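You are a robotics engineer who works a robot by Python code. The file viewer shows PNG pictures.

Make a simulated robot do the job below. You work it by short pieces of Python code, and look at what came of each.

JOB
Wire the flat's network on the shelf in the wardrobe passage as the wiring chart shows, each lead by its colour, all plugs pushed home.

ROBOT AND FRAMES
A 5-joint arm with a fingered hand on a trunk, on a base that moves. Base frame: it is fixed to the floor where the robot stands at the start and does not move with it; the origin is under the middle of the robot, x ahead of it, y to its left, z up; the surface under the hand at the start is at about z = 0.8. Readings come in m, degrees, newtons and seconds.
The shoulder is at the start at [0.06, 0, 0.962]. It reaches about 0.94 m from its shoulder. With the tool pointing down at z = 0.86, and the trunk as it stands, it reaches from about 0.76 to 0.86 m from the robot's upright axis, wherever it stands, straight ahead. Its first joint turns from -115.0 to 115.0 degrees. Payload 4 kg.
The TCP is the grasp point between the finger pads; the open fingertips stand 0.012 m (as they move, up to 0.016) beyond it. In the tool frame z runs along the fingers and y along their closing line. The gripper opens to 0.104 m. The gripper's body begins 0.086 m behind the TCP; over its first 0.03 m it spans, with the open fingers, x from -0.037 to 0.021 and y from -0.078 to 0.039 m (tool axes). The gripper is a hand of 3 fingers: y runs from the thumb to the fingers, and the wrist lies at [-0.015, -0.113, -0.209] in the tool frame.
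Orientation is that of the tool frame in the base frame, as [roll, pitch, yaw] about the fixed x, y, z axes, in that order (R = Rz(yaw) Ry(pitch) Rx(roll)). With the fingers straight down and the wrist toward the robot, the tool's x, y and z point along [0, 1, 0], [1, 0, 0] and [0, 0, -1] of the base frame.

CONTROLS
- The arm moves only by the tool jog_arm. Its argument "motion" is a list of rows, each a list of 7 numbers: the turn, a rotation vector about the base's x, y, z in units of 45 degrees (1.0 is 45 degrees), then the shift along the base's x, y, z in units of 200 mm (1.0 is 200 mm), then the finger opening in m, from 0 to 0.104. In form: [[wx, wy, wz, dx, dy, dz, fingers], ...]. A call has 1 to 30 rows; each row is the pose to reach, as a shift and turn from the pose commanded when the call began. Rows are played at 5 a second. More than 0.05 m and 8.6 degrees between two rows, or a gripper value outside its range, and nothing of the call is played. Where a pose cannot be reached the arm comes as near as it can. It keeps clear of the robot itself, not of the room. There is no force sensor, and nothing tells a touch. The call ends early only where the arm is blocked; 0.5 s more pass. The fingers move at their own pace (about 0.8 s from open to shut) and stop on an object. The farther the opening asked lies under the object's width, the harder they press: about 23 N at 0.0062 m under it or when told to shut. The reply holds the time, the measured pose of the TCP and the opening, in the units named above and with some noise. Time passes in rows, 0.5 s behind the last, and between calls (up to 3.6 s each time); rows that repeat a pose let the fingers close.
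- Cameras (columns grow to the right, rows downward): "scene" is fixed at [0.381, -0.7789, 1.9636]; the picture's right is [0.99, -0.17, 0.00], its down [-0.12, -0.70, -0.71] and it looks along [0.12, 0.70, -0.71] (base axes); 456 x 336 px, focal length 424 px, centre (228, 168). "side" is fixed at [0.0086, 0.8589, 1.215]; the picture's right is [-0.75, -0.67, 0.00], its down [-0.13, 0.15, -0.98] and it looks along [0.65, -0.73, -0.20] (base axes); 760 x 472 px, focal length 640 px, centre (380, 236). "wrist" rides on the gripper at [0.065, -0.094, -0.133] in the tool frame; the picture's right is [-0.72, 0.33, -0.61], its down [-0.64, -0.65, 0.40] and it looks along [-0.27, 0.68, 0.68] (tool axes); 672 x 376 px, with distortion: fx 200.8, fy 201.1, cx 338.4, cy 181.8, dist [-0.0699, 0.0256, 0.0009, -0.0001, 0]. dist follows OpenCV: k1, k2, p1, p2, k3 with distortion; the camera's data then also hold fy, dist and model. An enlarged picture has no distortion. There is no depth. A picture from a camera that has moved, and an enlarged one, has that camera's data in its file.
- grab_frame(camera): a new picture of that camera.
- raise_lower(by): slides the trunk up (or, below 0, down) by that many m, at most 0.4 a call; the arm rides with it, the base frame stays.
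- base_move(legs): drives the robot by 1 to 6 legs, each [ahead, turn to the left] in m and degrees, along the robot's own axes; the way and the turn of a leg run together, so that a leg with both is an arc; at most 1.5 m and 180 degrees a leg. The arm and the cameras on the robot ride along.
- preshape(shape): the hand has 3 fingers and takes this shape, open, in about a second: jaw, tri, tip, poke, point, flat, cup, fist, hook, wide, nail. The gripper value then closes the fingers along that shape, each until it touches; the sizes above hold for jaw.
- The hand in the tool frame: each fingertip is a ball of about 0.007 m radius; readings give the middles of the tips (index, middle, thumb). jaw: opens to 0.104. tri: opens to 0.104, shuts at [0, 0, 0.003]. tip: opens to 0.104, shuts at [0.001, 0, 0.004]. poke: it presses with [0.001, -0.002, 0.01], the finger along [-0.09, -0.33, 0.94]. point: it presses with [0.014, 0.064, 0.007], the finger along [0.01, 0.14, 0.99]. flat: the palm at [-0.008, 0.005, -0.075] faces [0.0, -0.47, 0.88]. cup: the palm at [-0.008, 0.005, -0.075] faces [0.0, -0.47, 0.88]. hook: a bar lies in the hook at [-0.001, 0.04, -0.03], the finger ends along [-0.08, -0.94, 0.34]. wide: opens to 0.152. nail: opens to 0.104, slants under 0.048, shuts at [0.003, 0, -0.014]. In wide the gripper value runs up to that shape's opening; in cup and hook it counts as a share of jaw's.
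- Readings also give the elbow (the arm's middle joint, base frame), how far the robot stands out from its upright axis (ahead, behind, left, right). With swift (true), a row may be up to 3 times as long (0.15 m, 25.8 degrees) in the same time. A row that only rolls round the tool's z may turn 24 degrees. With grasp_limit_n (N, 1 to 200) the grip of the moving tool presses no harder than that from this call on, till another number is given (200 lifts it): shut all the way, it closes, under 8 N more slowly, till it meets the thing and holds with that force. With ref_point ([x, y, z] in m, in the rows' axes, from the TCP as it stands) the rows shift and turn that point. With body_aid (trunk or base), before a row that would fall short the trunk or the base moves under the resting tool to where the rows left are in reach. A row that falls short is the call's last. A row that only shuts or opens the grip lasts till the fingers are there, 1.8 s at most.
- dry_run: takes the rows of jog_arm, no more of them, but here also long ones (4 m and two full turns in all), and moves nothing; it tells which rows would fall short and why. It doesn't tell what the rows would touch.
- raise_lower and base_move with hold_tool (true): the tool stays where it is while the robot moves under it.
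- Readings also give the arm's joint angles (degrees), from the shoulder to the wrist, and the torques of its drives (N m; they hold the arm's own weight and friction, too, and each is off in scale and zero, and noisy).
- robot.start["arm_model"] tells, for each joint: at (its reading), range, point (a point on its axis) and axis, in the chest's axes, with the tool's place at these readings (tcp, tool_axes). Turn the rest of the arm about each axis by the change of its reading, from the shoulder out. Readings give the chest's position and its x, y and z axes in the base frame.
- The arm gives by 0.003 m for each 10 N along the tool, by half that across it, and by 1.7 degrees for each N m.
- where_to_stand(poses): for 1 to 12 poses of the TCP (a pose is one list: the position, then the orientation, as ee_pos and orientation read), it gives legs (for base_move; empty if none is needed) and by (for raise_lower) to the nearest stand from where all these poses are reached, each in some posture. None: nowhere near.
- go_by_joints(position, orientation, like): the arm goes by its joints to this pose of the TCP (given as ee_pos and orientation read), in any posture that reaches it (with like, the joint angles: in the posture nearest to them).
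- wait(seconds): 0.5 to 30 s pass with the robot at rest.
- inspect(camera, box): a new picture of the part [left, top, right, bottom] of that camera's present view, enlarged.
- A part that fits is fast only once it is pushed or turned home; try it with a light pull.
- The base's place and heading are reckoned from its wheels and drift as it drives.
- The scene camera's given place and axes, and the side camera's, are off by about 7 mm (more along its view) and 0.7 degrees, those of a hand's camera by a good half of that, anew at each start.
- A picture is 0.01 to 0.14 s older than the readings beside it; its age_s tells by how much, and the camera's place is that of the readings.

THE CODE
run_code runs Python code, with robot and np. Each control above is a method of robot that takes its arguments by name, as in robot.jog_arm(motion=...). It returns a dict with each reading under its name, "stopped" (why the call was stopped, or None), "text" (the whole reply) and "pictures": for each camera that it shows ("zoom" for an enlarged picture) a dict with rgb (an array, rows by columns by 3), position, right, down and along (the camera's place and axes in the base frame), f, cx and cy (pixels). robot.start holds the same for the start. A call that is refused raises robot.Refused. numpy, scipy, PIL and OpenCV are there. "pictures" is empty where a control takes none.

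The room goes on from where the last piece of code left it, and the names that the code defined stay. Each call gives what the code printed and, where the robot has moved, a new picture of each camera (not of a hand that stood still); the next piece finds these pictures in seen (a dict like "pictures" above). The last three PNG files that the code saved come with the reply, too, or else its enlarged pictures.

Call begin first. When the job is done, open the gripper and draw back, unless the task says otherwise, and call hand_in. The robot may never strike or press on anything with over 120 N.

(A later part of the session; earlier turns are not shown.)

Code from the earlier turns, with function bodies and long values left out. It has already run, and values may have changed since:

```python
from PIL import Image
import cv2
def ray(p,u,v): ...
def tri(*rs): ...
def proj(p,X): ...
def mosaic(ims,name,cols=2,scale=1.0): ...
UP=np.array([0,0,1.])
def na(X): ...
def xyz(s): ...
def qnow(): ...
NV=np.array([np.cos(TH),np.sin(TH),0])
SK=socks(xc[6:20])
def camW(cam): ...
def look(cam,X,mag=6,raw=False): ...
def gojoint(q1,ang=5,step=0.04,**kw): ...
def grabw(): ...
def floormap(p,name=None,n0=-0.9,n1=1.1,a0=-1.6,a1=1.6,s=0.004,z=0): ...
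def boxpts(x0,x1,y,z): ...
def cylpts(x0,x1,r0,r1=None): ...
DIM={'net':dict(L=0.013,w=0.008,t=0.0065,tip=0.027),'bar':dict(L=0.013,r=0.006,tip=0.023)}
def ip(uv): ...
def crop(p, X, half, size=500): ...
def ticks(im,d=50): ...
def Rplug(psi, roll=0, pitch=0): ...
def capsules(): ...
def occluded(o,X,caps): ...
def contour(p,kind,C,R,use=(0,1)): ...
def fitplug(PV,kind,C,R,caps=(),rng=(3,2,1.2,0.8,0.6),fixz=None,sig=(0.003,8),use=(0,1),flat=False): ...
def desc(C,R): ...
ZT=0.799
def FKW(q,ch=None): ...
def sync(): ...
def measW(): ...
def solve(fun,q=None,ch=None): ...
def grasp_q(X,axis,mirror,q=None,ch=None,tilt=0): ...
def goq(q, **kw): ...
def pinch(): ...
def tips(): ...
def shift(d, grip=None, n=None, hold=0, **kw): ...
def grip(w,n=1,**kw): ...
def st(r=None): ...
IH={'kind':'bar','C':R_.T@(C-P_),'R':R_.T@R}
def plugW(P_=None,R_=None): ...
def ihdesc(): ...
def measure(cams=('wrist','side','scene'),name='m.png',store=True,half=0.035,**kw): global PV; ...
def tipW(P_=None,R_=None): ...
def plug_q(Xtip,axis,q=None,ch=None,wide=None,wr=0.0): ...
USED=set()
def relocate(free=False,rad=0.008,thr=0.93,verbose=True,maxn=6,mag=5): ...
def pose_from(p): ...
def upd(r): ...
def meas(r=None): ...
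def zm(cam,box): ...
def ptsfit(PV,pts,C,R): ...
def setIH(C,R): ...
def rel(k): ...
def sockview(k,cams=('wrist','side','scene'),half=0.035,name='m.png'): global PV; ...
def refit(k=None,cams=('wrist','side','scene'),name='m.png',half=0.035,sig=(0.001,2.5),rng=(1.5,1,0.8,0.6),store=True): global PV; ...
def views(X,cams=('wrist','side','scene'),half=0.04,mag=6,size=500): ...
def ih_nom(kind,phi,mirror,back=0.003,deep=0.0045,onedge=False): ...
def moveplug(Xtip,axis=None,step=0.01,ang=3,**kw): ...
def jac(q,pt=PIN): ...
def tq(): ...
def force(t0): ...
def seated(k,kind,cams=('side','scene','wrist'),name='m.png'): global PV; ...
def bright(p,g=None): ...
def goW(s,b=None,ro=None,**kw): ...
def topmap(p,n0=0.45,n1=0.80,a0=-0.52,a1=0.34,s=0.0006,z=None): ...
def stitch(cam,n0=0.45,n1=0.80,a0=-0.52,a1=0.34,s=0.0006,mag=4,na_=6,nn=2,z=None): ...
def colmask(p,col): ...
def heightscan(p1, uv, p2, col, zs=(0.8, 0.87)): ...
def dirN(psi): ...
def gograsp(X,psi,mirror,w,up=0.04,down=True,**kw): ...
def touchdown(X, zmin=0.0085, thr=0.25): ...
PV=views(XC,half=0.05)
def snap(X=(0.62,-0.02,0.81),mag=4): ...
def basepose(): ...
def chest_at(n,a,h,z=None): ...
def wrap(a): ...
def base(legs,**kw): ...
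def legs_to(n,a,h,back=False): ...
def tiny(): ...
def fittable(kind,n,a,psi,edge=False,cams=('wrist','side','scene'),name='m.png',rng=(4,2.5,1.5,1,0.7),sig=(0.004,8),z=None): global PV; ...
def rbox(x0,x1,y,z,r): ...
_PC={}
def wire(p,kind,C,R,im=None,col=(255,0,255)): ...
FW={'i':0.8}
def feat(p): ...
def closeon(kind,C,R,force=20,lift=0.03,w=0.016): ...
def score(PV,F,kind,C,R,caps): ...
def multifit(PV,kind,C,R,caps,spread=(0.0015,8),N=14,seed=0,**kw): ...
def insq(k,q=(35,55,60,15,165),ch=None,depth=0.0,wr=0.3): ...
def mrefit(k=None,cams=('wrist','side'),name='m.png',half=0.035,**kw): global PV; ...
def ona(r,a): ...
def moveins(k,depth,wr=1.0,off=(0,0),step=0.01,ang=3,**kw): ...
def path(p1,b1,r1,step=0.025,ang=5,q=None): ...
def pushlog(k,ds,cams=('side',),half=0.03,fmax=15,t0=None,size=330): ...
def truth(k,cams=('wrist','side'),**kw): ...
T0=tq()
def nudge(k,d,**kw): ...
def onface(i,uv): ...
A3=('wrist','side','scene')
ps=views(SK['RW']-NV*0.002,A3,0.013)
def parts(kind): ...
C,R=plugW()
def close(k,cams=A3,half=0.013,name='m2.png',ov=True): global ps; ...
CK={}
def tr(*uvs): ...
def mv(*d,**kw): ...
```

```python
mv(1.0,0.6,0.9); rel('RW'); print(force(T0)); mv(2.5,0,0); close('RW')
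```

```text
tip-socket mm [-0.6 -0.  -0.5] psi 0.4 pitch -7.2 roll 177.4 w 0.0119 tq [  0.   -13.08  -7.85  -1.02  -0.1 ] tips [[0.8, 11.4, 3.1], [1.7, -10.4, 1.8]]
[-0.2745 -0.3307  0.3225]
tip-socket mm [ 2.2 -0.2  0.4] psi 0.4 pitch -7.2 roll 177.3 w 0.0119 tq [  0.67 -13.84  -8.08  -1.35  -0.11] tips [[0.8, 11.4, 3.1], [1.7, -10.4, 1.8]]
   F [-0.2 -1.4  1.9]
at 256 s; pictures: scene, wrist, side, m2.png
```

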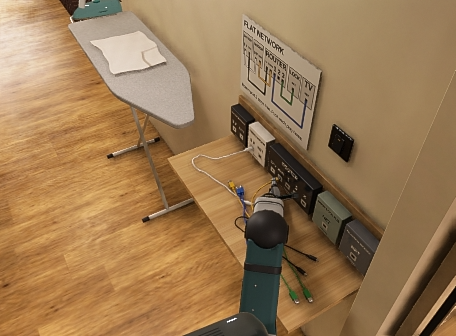

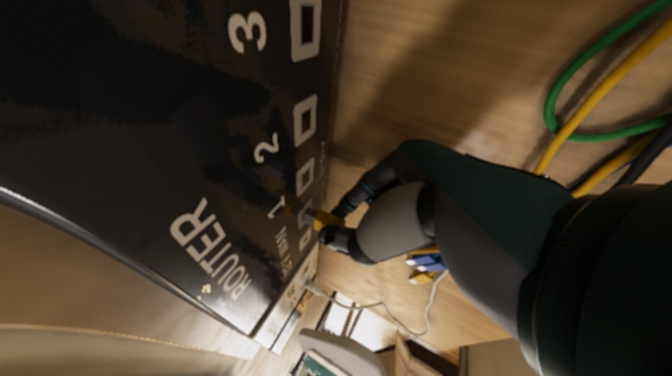

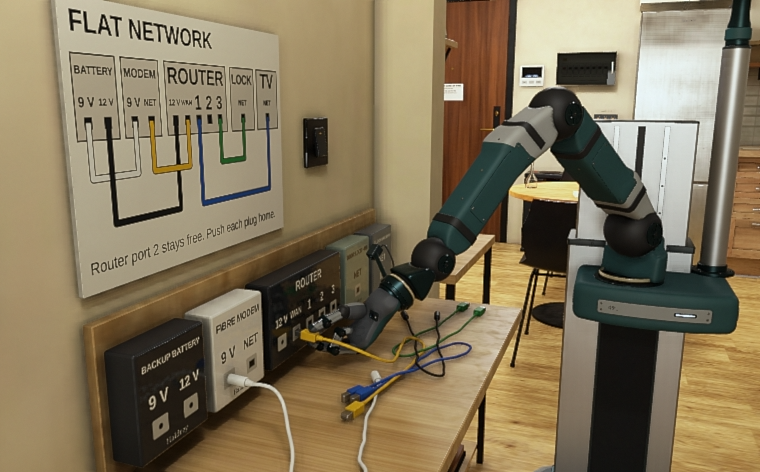

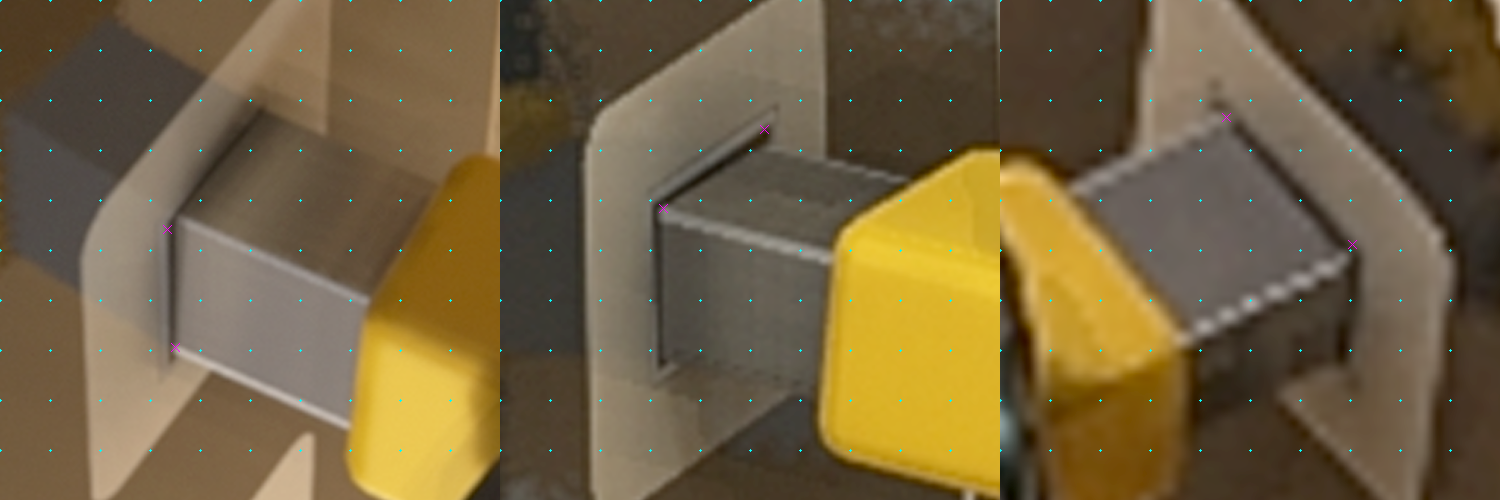

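```python
pushlog('RW',[(2.5,0.2,1.2),(2.5,0.2,1.2),(2.5,0.3,0.5),(2.5,0.3,0)],fmax=13)
```

```text
tip-socket mm [ 4.4 -0.9 -1.5] psi 0.2 pitch -7.2 roll 177.2 w 0.0119 tq [  2.52 -14.58  -9.66  -1.72  -0.09] tips [[0.8, 11.4, 3.1], [1.5, -11.3, 2.0]]
   F [4.1 0.3 2. ]
tip-socket mm [ 5.9 -0.4 -0.1] psi 0.2 pitch -7.2 roll 177.0 w 0.0119 tq [  2.1  -15.1  -10.59  -1.88  -0.05] tips [[0.8, 11.4, 3.1], [1.5, -11.3, 2.0]]
   F [5.1 1.9 2.1]
tip-socket mm [ 7.4 -1.3 -0.3] psi -0.1 pitch -6.8 roll 177.1 w 0.0119 tq [  3.66 -15.38 -11.98  -2.35  -0.01] tips [[0.8, 11.4, 3.1], [1.5, -11.3, 2.0]]
   F [9.6 4.1 2.1]
tip-socket mm [ 9.  -1.4  0.7] psi -0.2 pitch -6.9 roll 177.0 w 0.0119 tq [  5.9  -15.28 -12.42  -2.54   0.  ] tips [[0.8, 11.4, 3.1], [1.5, -11.3, 2.0]]
   F [13.1  4.2  1.8]
at 259 s; pictures: scene, wrist, side, m.png
```

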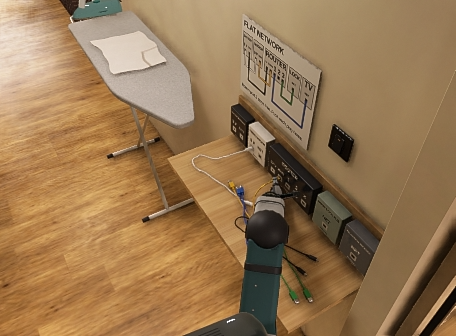

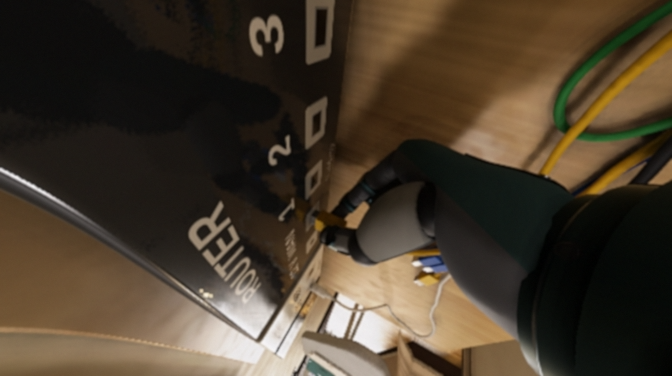

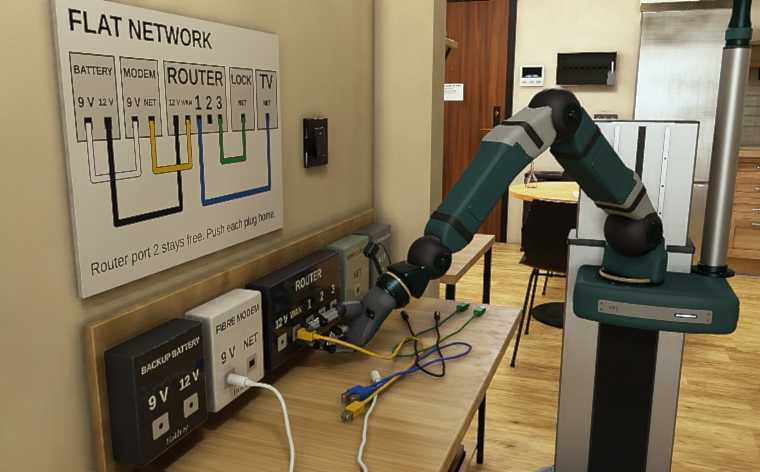

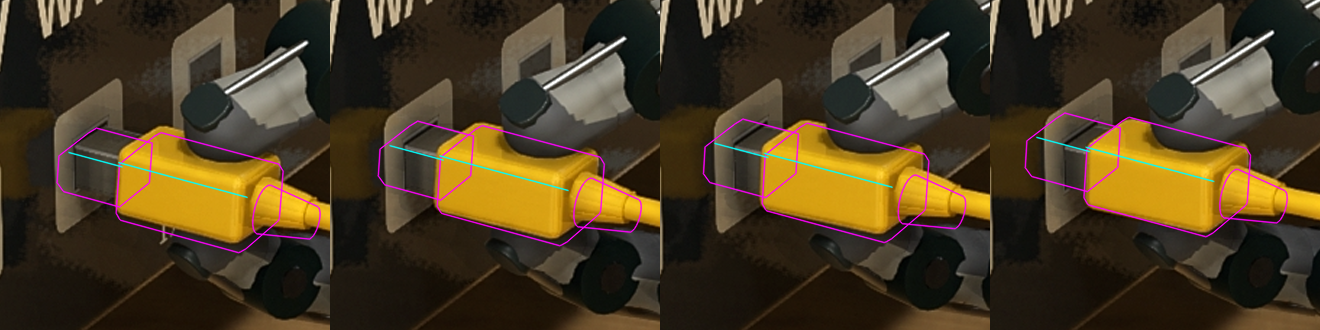

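```python
def bodyfit(k,cams=A3,name='m2.png'):
    global PV
    relocate(thr=0.86,verbose=False); C,R=plugW(); PV=views(C,cams,0.03); C,R=plugW()
    C,R,ims=fitplug(PV,IH['kind'],C,R,capsules(),rng=(1.5,1,0.7),sig=(0.0015,4),use=(0,2)); setIH(C,R); mosaic(ims,name,len(ims))
    print('gap to face mm %.1f'%((SK[k]-C)@NV*1000-13),'centre off',np.round(na(C-SK[k])[1:]*1000,1))
bodyfit('RW')
pushlog('RW',[(2,-0.6,0),(2,-0.4,0),(2,-0.3,0)],fmax=17); bodyfit('RW')
```

```text
n,a,z [ 0.7571 -0.0453  0.862 ] psi -0.0 pitch -3.7 roll 177.3 | in hand: C [1.1 1.4 7.3] phi 34.3 skew 3.9
gap to face mm 4.6 centre off [ 1.1 -1.8]
tip-socket mm [ 8.4  1.7 -0.6] psi -0.2 pitch -3.6 roll 177.6 w 0.0119 tq [  7.14 -15.23 -12.77  -2.87   0.12] tips [[0.8, 11.4, 3.1], [0.6, -11.2, 2.3]]
   F [15.7  4.2  2.2]
tip-socket mm [10.5 -0.1  0.3] psi -0.2 pitch -3.7 roll 177.5 w 0.0119 tq [  8.51 -15.73 -13.99  -2.81   0.12] tips [[0.8, 11.4, 3.1], [0.6, -11.2, 2.3]]
   F [18.7  5.5  1.4]
n,a,z [ 0.7582 -0.0459  0.8621] psi 0.1 pitch -3.2 roll 175.1 | in hand: C [0.5 1.3 6.6] phi 34.7 skew 4.4
gap to face mm 3.5 centre off [ 0.5 -1.7]
at 260 s; pictures: scene, wrist, side, m.png, m2.png
```

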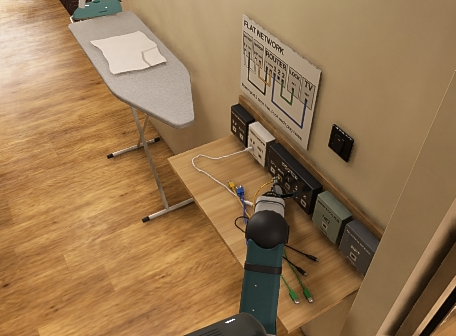

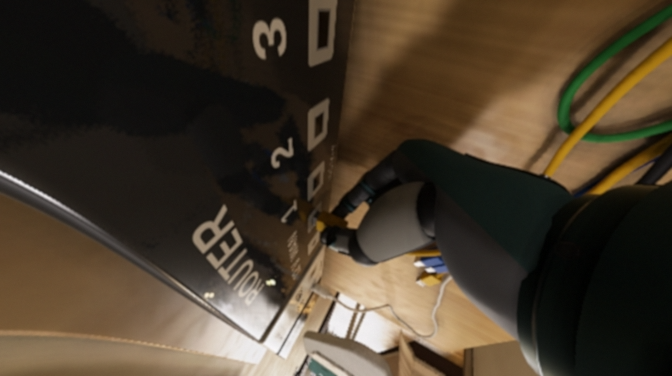

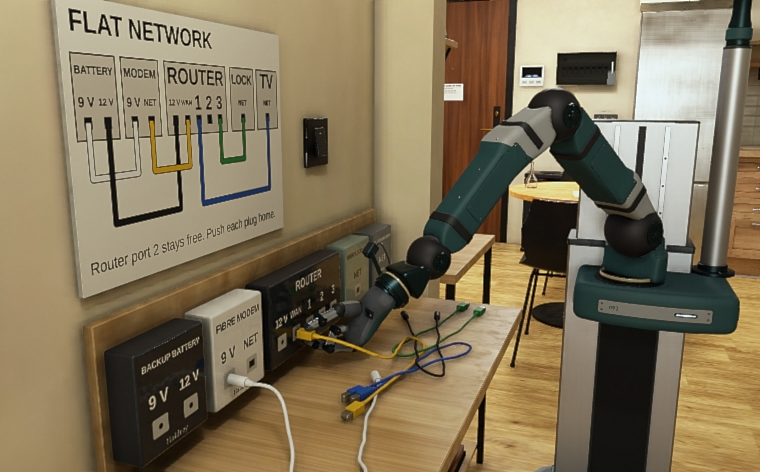

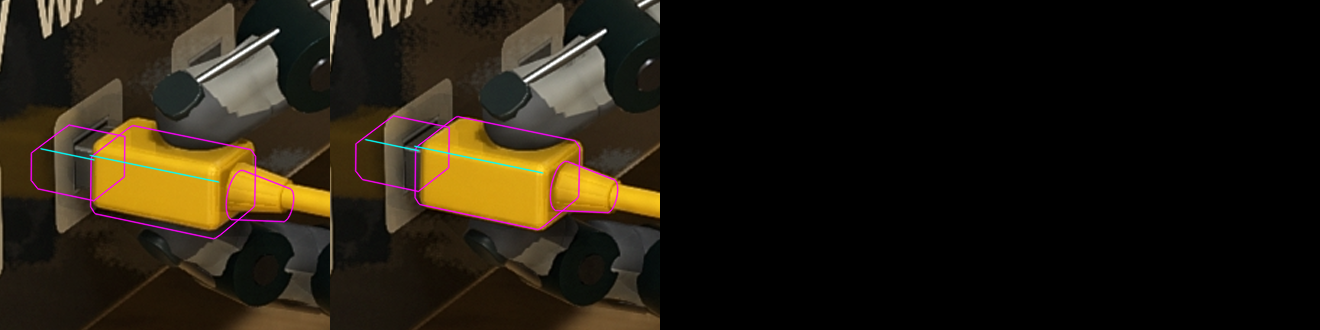

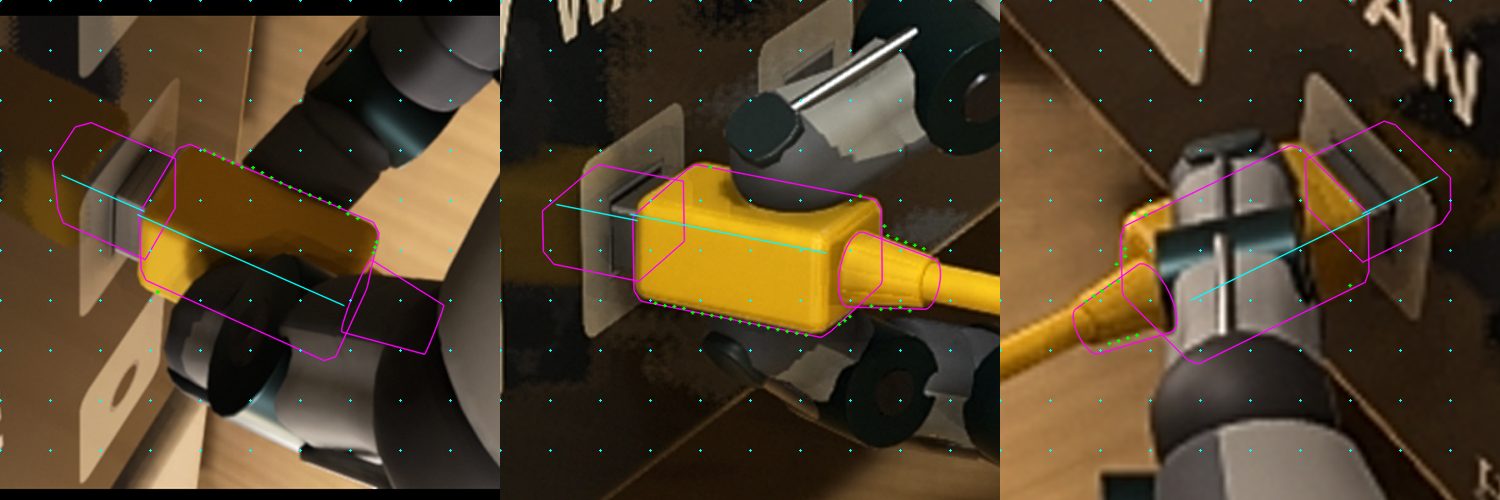

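```python
for d in [(0,-0.3,1.5),(0,0,1.2)]:
    mv(*d); print(np.round(force(T0),1),tq()); bodyfit('RW')
```

```text
[13.1  5.5  2.3] [  5.11 -15.76 -13.03  -2.74  -0.01]
n,a,z [ 0.7614 -0.0465  0.8623] psi 1.8 pitch -2.2 roll 178.0 | in hand: C [0.6 1.  6.5] phi 36.6 skew 5.3
gap to face mm 0.4 centre off [-0.1 -1.5]
[12.1  5.1  3.1] [  4.53 -16.44 -13.33  -2.8    0.02]
n,a,z [ 0.7615 -0.0465  0.8625] psi 1.9 pitch -2.0 roll 177.2 | in hand: C [0.7 1.1 6.5] phi 36.6 skew 5.5
gap to face mm 0.2 centre off [-0.1 -1.4]
at 260 s; pictures: scene, wrist, side, m2.png
```

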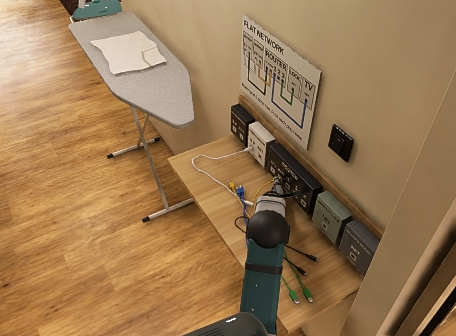

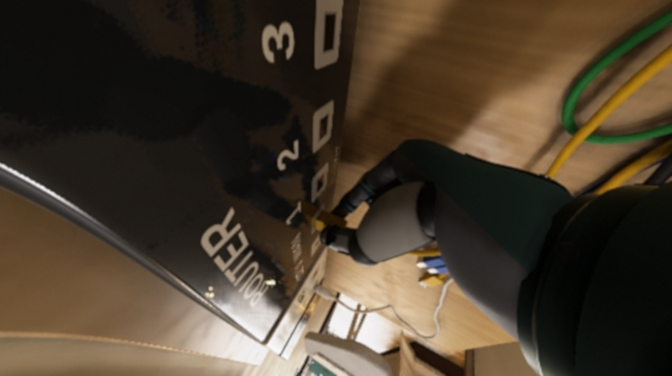

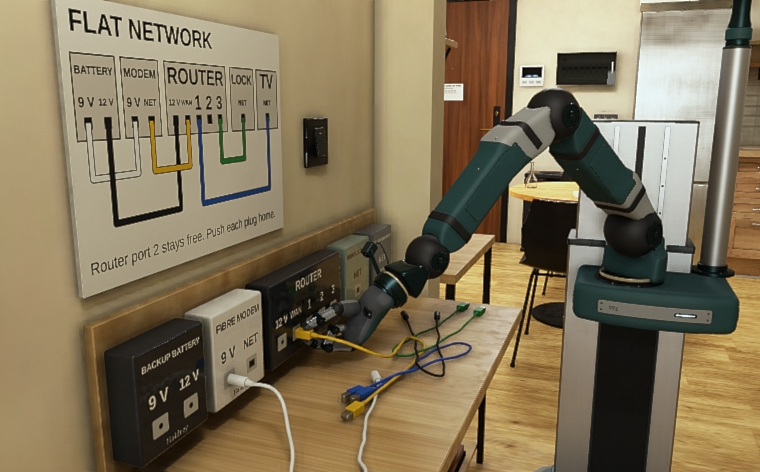

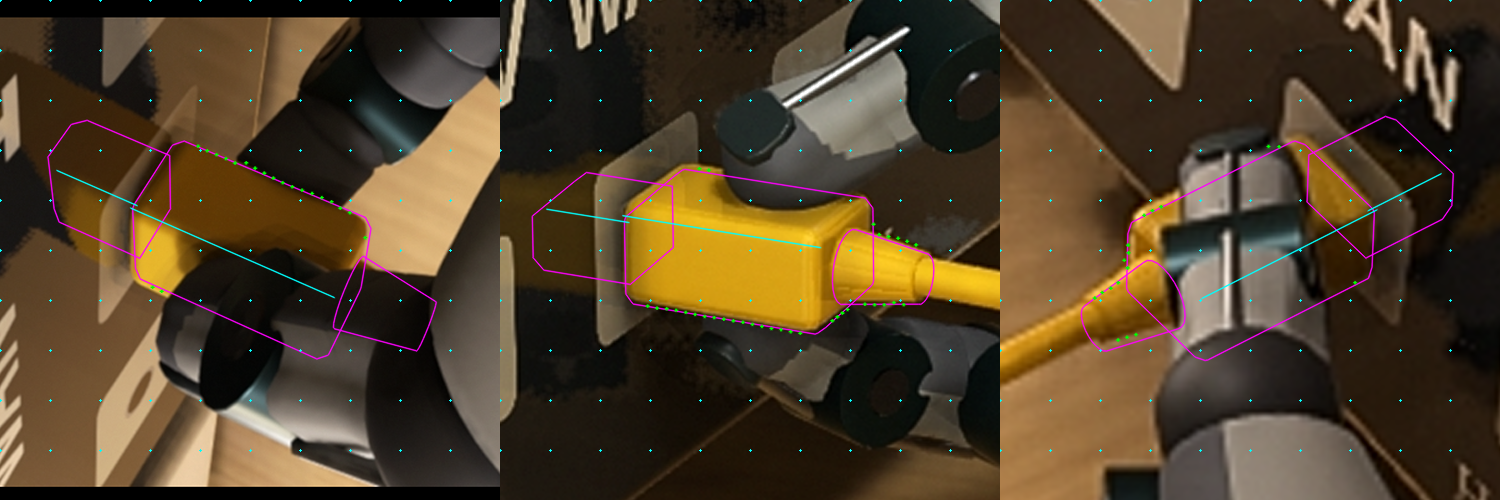

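```python
def unload(maxn=7,lat=(0,0),lim=1.0):
    for i in range(maxn):
        F=force(T0)
        if F[0]<lim: break
        s=min(3,max(1.2,F[0]*0.3)); mv(-s,lat[0]*s,lat[1]*s)
    print('unloaded',np.round(force(T0),1))
mv(2,-0.5,0); print(np.round(force(T0),1)); mv(1.5,-0.3,0); print(np.round(force(T0),1)); bodyfit('RW')
unload(lat=(0,-0.15)); grip(0.024,2); USED.add('RW')
z=measW()[1][:,2]*[1,1,0]; z/=np.linalg.norm(z); shift(-z*0.028+UP*0.003,n=5,mincl=-0.006)
mosaic([look('side',SK['RW']+xyz((-0.06,-0.05,-0.01)),5),look('scene',SK['RW']+xyz((-0.06,-0.05,-0.01)),6)],'m.png',2)
```

```text
[16.3  6.3  3. ]
[18.2  5.6  1.9]
n,a,z [ 0.7618 -0.0464  0.8625] psi 1.1 pitch -0.5 roll 179.2 | in hand: C [0.2 0.7 6. ] phi 35.9 skew 7.1
gap to face mm -0.1 centre off [-0.  -1.3]
unloaded [-0.3  0.3  4.2]
at 266 s; pictures: scene, wrist, side, m2.png, m.png
```

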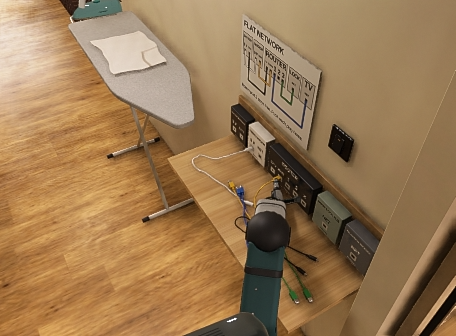

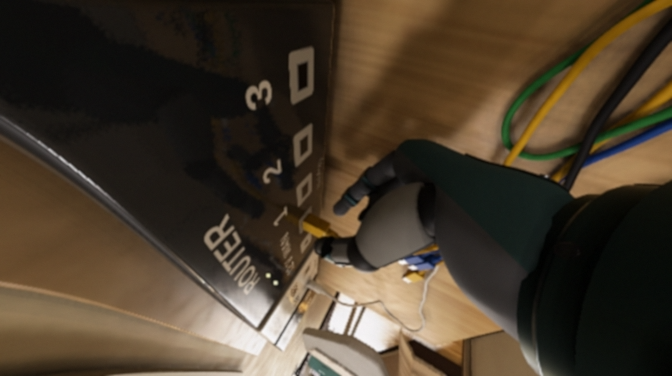

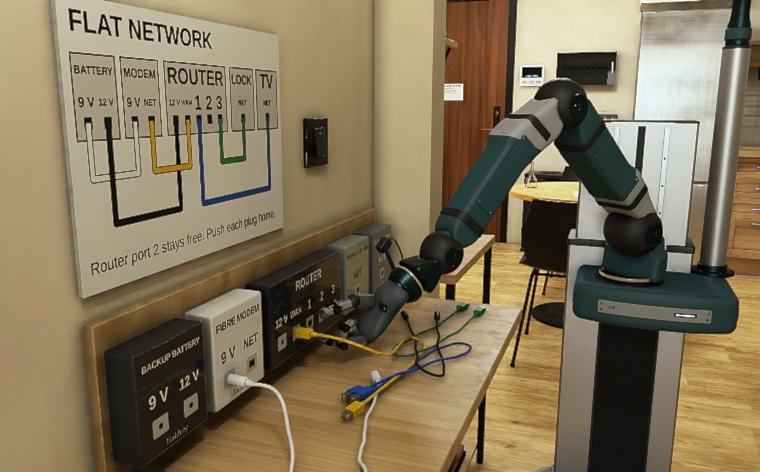

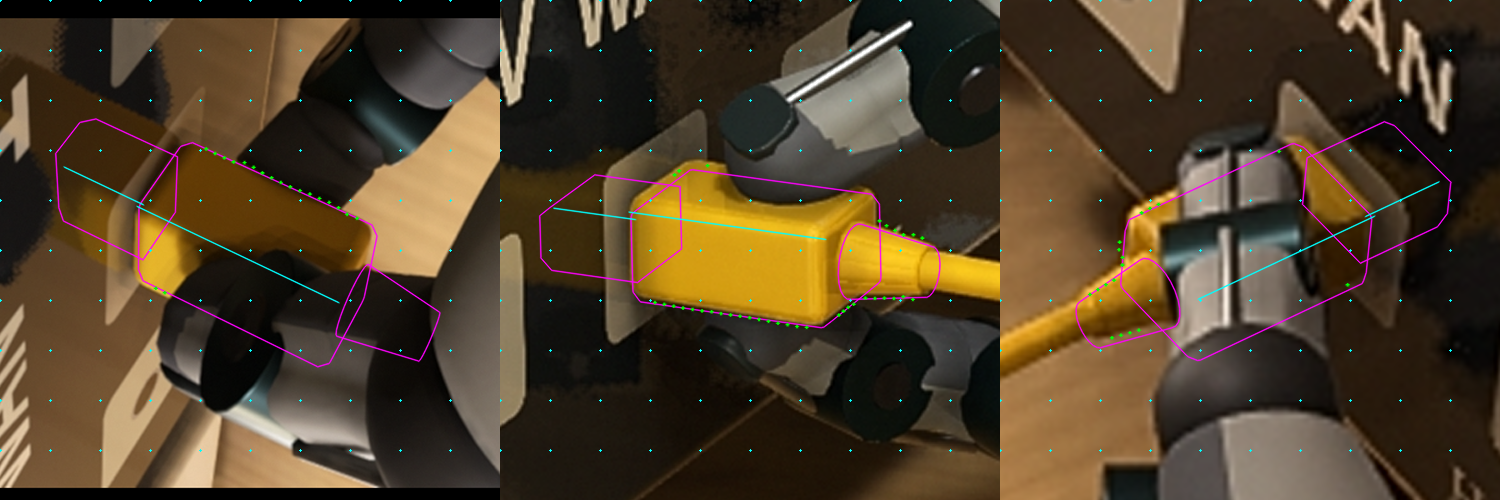

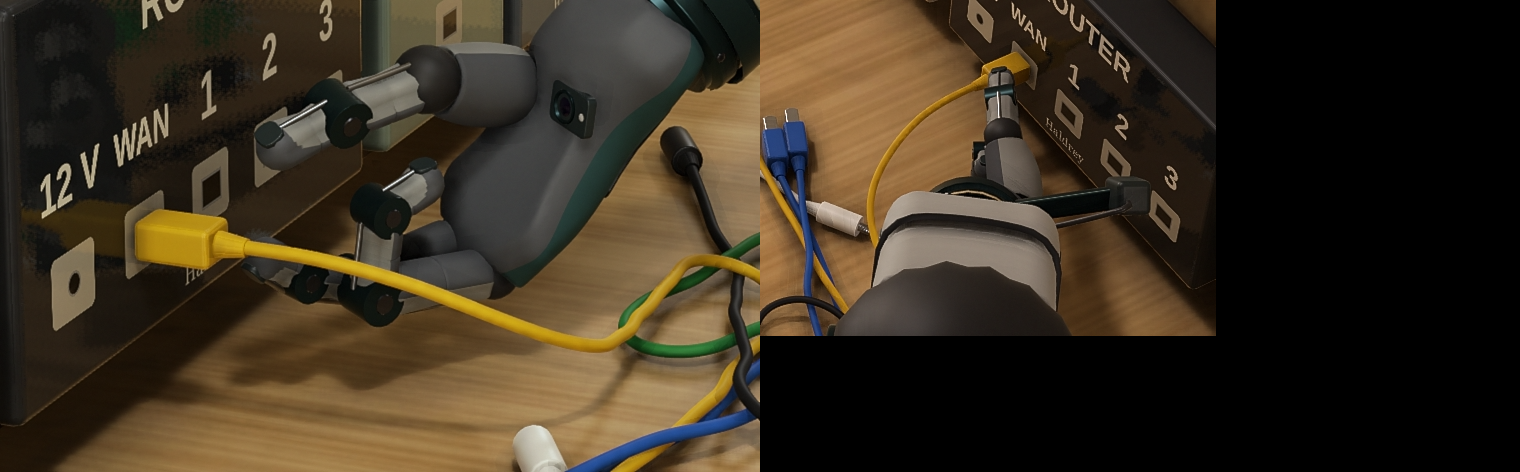

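```python
shift(xyz((-0.005,-0.015,0.02)),mincl=-0.006); shift(xyz((-0.015,0,0.07)))
goW((0.64,-0.17,0.96),55,100); goW((0.62,-0.2,0.94),65,40); relocate(thr=0.86)
C=SK['RW']-NV*0.013; PV=views(C,('side','scene'),0.025); mosaic([wire(p,'net',C,Rplug(0)) for p in PV],'m.png',2)
mosaic([look('wrist',xyz((0.61,-0.2,0.81)),2.2),look('side',xyz((0.62,-0.22,0.82)),5)],'m2.png',2)
```

```text
reloc ['R3', 'R2', 'R1', 'R12', 'MN'] d(n,a,z) mm [-0.8 -0.1 -0.1] rot [ 0.01 -0.    0.08] res mm 0.05
at 275 s; pictures: scene, wrist, side, m.png, m2.png
```

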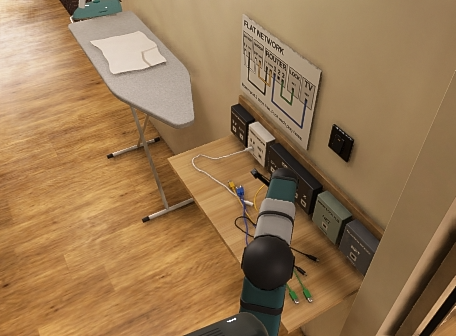

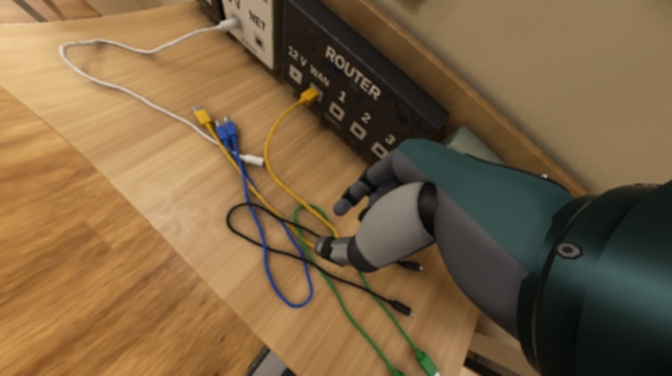

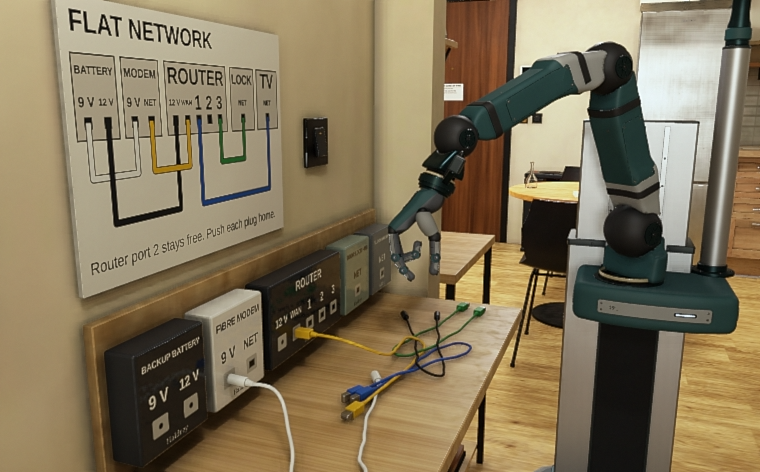

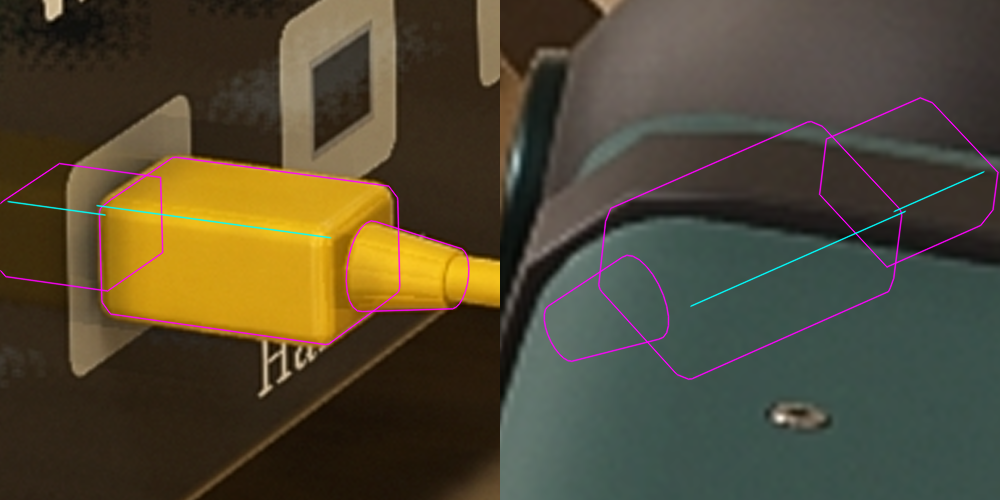

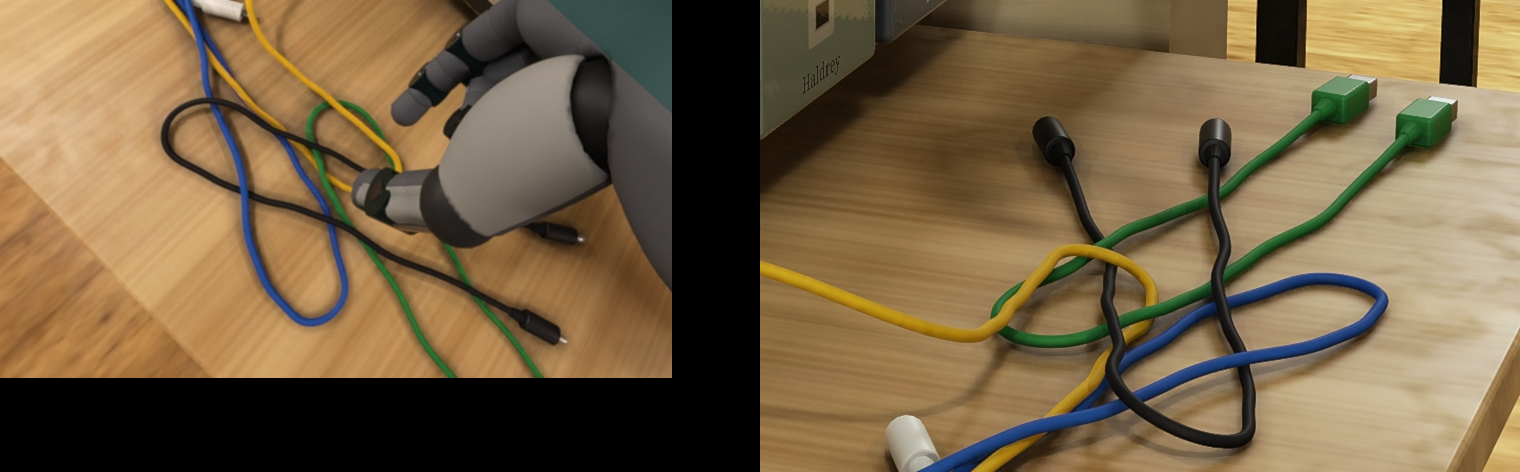

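```python
goW((0.66,-0.33,0.95),75,-40); relocate(thr=0.86)
Image.fromarray(stitch('wrist',a0=-0.5,a1=0.1,na_=4,mag=3,s=0.0005)).save('m2.png'); print(qnow())
```

```text
reloc ['TV', 'R1', 'R12', 'MN'] d(n,a,z) mm [1.8 0.1 0.1] rot [ 0.06  0.01 -0.08] res mm 0.07
[ 52.5  10.9 101.7  52.5 -39.7]
at 279 s; pictures: scene, wrist, side, m2.png
```

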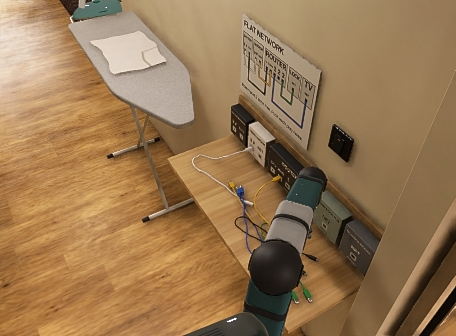

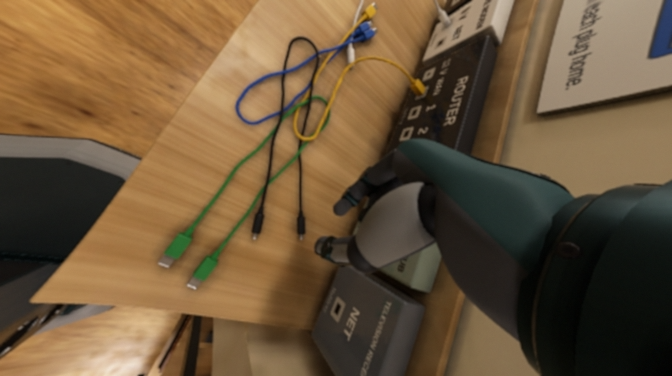

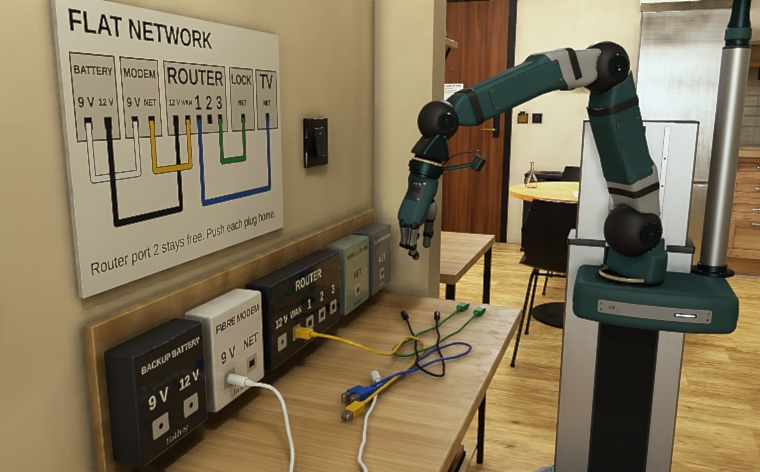

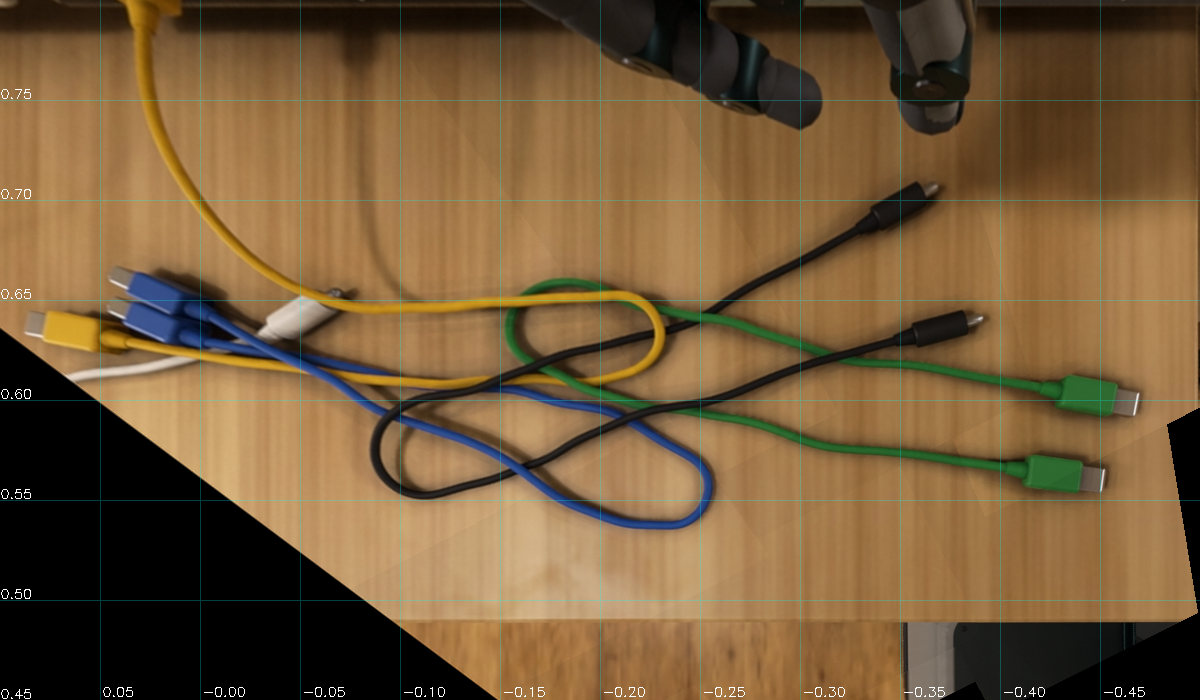

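```python
pw=look('wrist',xyz((0.61,-0.2,0.81)),2.5); ps_=look('side',xyz((0.61,-0.2,0.81)),5)
for s_ in [(0.575,-0.087),(0.595,-0.095),(0.603,-0.112),(0.607,-0.135),(0.613,-0.155),(0.625,-0.19)]:
    print('K',s_,heightscan(pw,proj(pw,xyz(s_+(ZT+0.005,))),ps_,'black',(0.80,0.84)))
for s_ in [(0.642,-0.25),(0.638,-0.27),(0.631,-0.29)]:
    print('G',s_,heightscan(pw,proj(pw,xyz(s_+(ZT+0.005,))),ps_,'green',(0.80,0.83)))
for s_ in [(0.647,-0.10),(0.65,-0.15),(0.652,-0.2),(0.635,-0.232)]:
    print('Y',s_,heightscan(pw,proj(pw,xyz(s_+(ZT+0.005,))),ps_,'yellow',(0.80,0.87)))
tiny()
```

```text
K (0.575, -0.087) [(array([ 0.5747, -0.0917,  0.8095]), 5), (array([ 0.5744, -0.098 ,  0.817 ]), 1), (array([ 0.5737, -0.1105,  0.8317]), 2), (array([ 0.5733, -0.1169,  0.8392]), 2)]
K (0.595, -0.095) [(array([ 0.5938, -0.1038,  0.8147]), 6), (array([ 0.593 , -0.1089,  0.8209]), 13), (array([ 0.5919, -0.1165,  0.8302]), 2)]
K (0.603, -0.112) [(array([ 0.6032, -0.111 ,  0.8027]), 4), (array([ 0.6026, -0.1139,  0.8065]), 1), (array([ 0.6005, -0.1251,  0.8212]), 8), (array([ 0.6   , -0.1278,  0.8247]), 2)]
K (0.607, -0.135) [(array([ 0.6076, -0.1326,  0.8005]), 1), (array([ 0.6054, -0.1418,  0.814 ]), 7), (array([ 0.6048, -0.1444,  0.8177]), 2)]
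K (0.613, -0.155) [(array([ 0.612 , -0.1585,  0.8097]), 10), (array([ 0.6067, -0.1767,  0.8392]), 2)]
K (0.625, -0.19) [(array([ 0.6245, -0.1911,  0.8062]), 8), (array([ 0.6226, -0.1953,  0.8147]), 4), (array([ 0.62  , -0.2012,  0.8267]), 2)]
G (0.642, -0.25) [(array([ 0.6419, -0.2501,  0.8042]), 10)]
G (0.638, -0.27) [(array([ 0.6383, -0.2698,  0.803 ]), 9)]
G (0.631, -0.29) [(array([ 0.6315, -0.2897,  0.802 ]), 9)]
Y (0.647, -0.1) [(array([ 0.6421, -0.1133,  0.8205]), 9)]
Y (0.65, -0.15) [(array([ 0.6485, -0.1532,  0.809 ]), 13), (array([ 0.6467, -0.1568,  0.8147]), 6), (array([ 0.6459, -0.1585,  0.8175]), 1)]
Y (0.652, -0.2) [(array([ 0.6508, -0.2017,  0.8077]), 14), (array([ 0.649 , -0.2045,  0.8137]), 4)]
Y (0.635, -0.232) [(array([ 0.6347, -0.2323,  0.805 ]), 7)]
at 279 s; pictures: t.png
```

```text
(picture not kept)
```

```python
XC=xyz((0.596,-0.108,0.8155)); gograsp(XC,118,False,0.018,up=0.06); relocate(thr=0.86,verbose=False); shift(XC-pinch(),n=3); grip(0.0,grasp_limit_n=8); st()
m1=views(XC,('side',),0.05)[0]
shift(xyz((-0.002,0.005,0.012)),n=2); shift(xyz((-0.014,0.04,0)),n=4); st()
mosaic([m1,look('side',xyz((0.64,-0.25,0.81)),6)],'m.png',2)
```

```text
q [ 35.8  26.2 112.6  -1.2  34.6] phi 22.6 err 0.00 (np.float64(0.0395), 'h3', 'shelf')
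pinch [ 0.5967 -0.1095  0.8158] w 0.0 tips [[1.1, 5.7, 4.4], [-0.2, -7.9, 3.6]] tq [ -0.08 -10.43  -7.58  -0.96   0.  ] 
pinch [ 0.5798 -0.0651  0.83  ] w 0.0 tips [[1.1, 5.7, 4.4], [-0.2, -7.9, 3.6]] tq [ -0.05 -11.83  -8.17  -0.83   0.01]
at 289 s; pictures: scene, wrist, side, m.png
```

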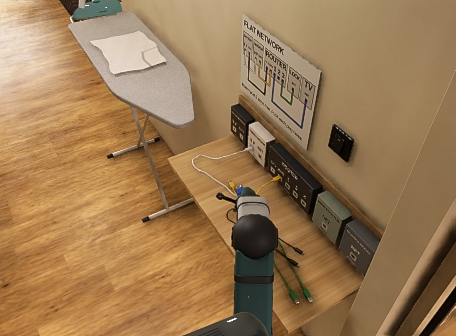

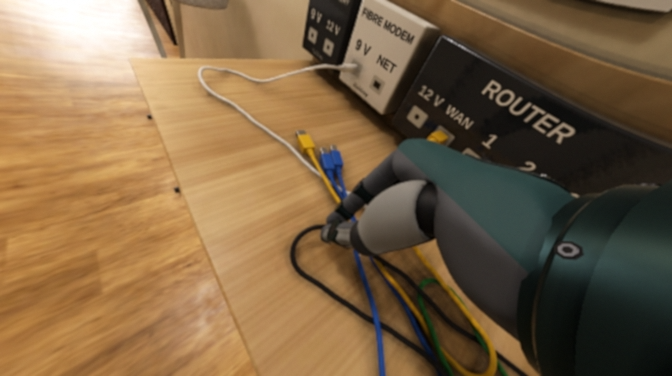

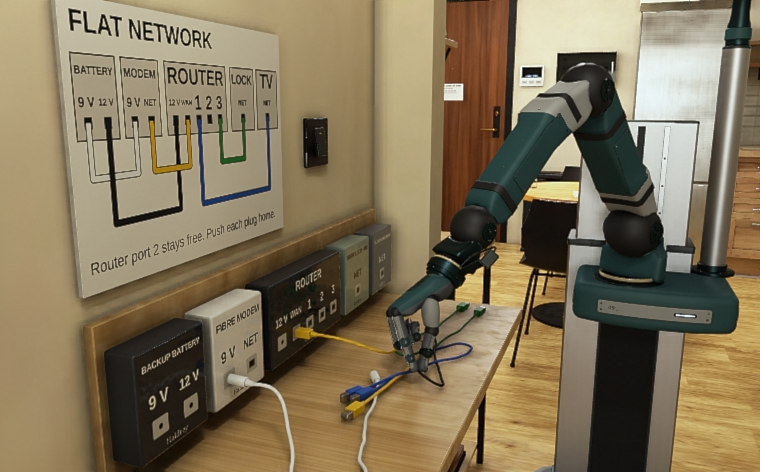

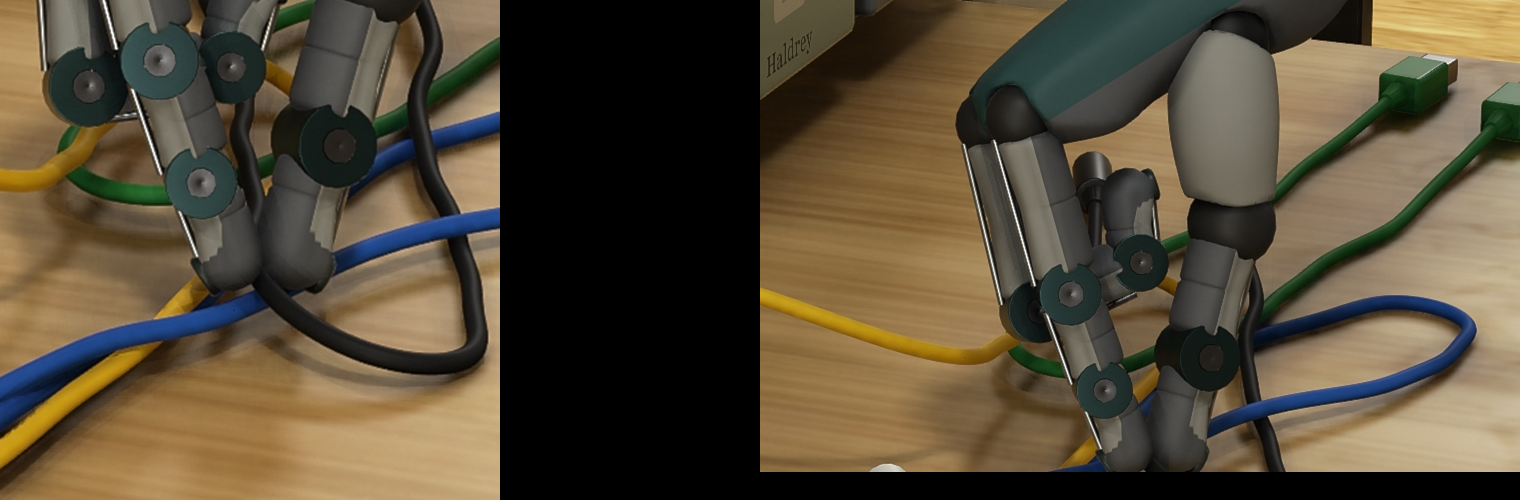

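```python
def smap(n0=0.52,n1=0.76,a0=-0.42,a1=-0.12,mag=5,s=0.0006): return topmap(look('scene',xyz(((n0+n1)/2,(a0+a1)/2,ZT)),mag),n0,n1,a0,a1,s)
ims=[smap()]
for i in range(2):
    shift(xyz((-0.007,0.021,0)),n=3); ims.append(smap())
mosaic(ims,'m.png',3); st()
```

```text
pinch [ 0.5676 -0.0216  0.8296] w 0.0 tips [[1.1, 5.7, 4.4], [-0.2, -7.9, 3.6]] tq [ -0.65 -12.88  -8.14  -1.04   0.02]
at 292 s; pictures: scene, wrist, side, m.png
```

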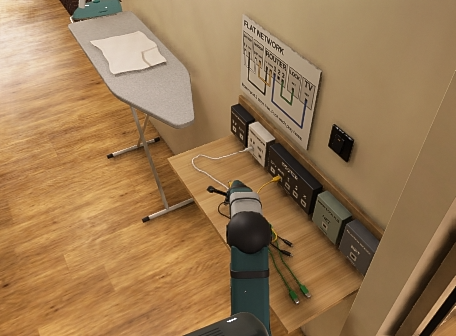

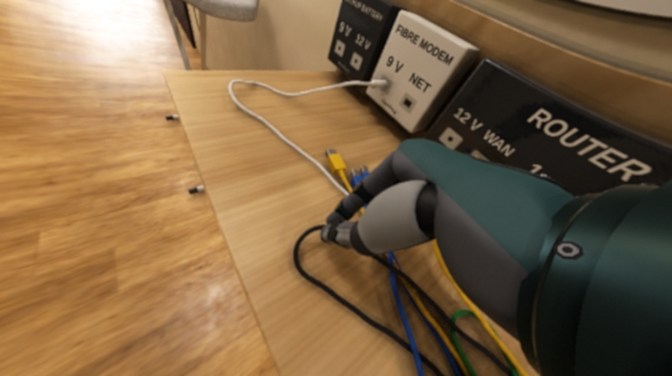

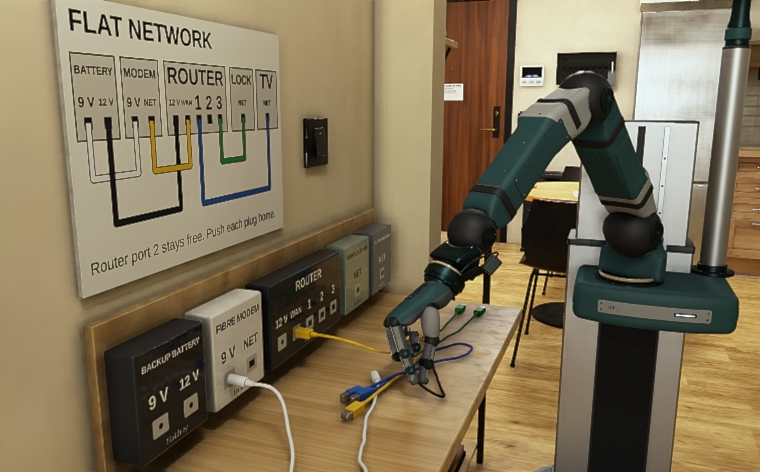

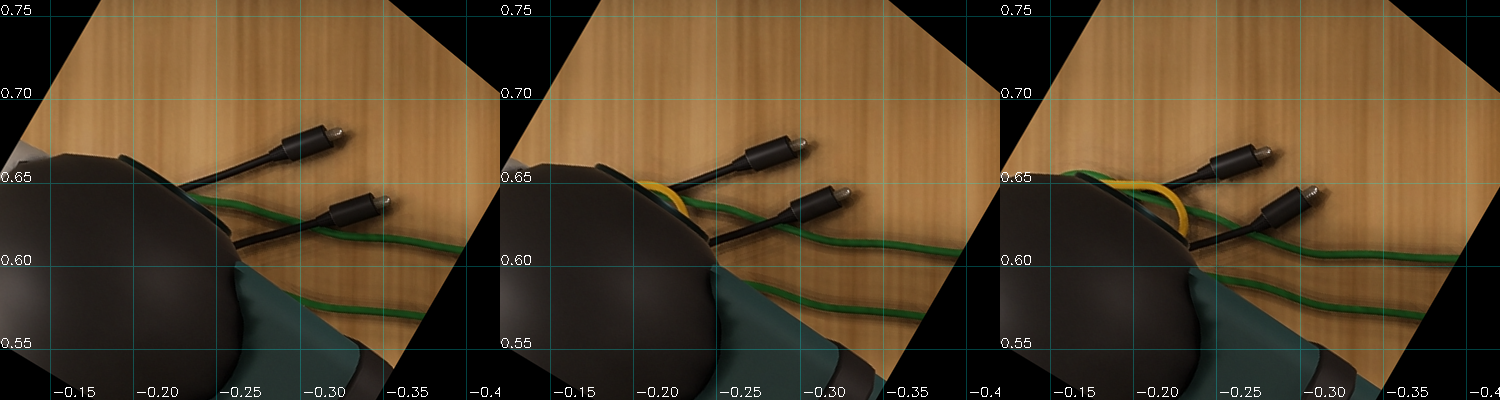

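```python
shift(xyz((0,-0.004,-0.014)),n=3); grip(0.02); shift(UP*0.08)
goW((0.66,-0.33,0.95),75,-40); relocate(thr=0.86)
Image.fromarray(stitch('wrist',a0=-0.5,a1=0.1,na_=4,mag=3,s=0.0005)).save('m2.png')
mosaic([look('side',xyz((0.63,-0.22,0.81)),6)],'m.png',1)
```

```text
reloc ['TV', 'R1', 'R12', 'MN'] d(n,a,z) mm [-0.1 -0.2 -1.5] rot [ 0.02  0.05 -0.15] res mm 0.07
at 301 s; pictures: scene, wrist, side, m2.png, m.png
```

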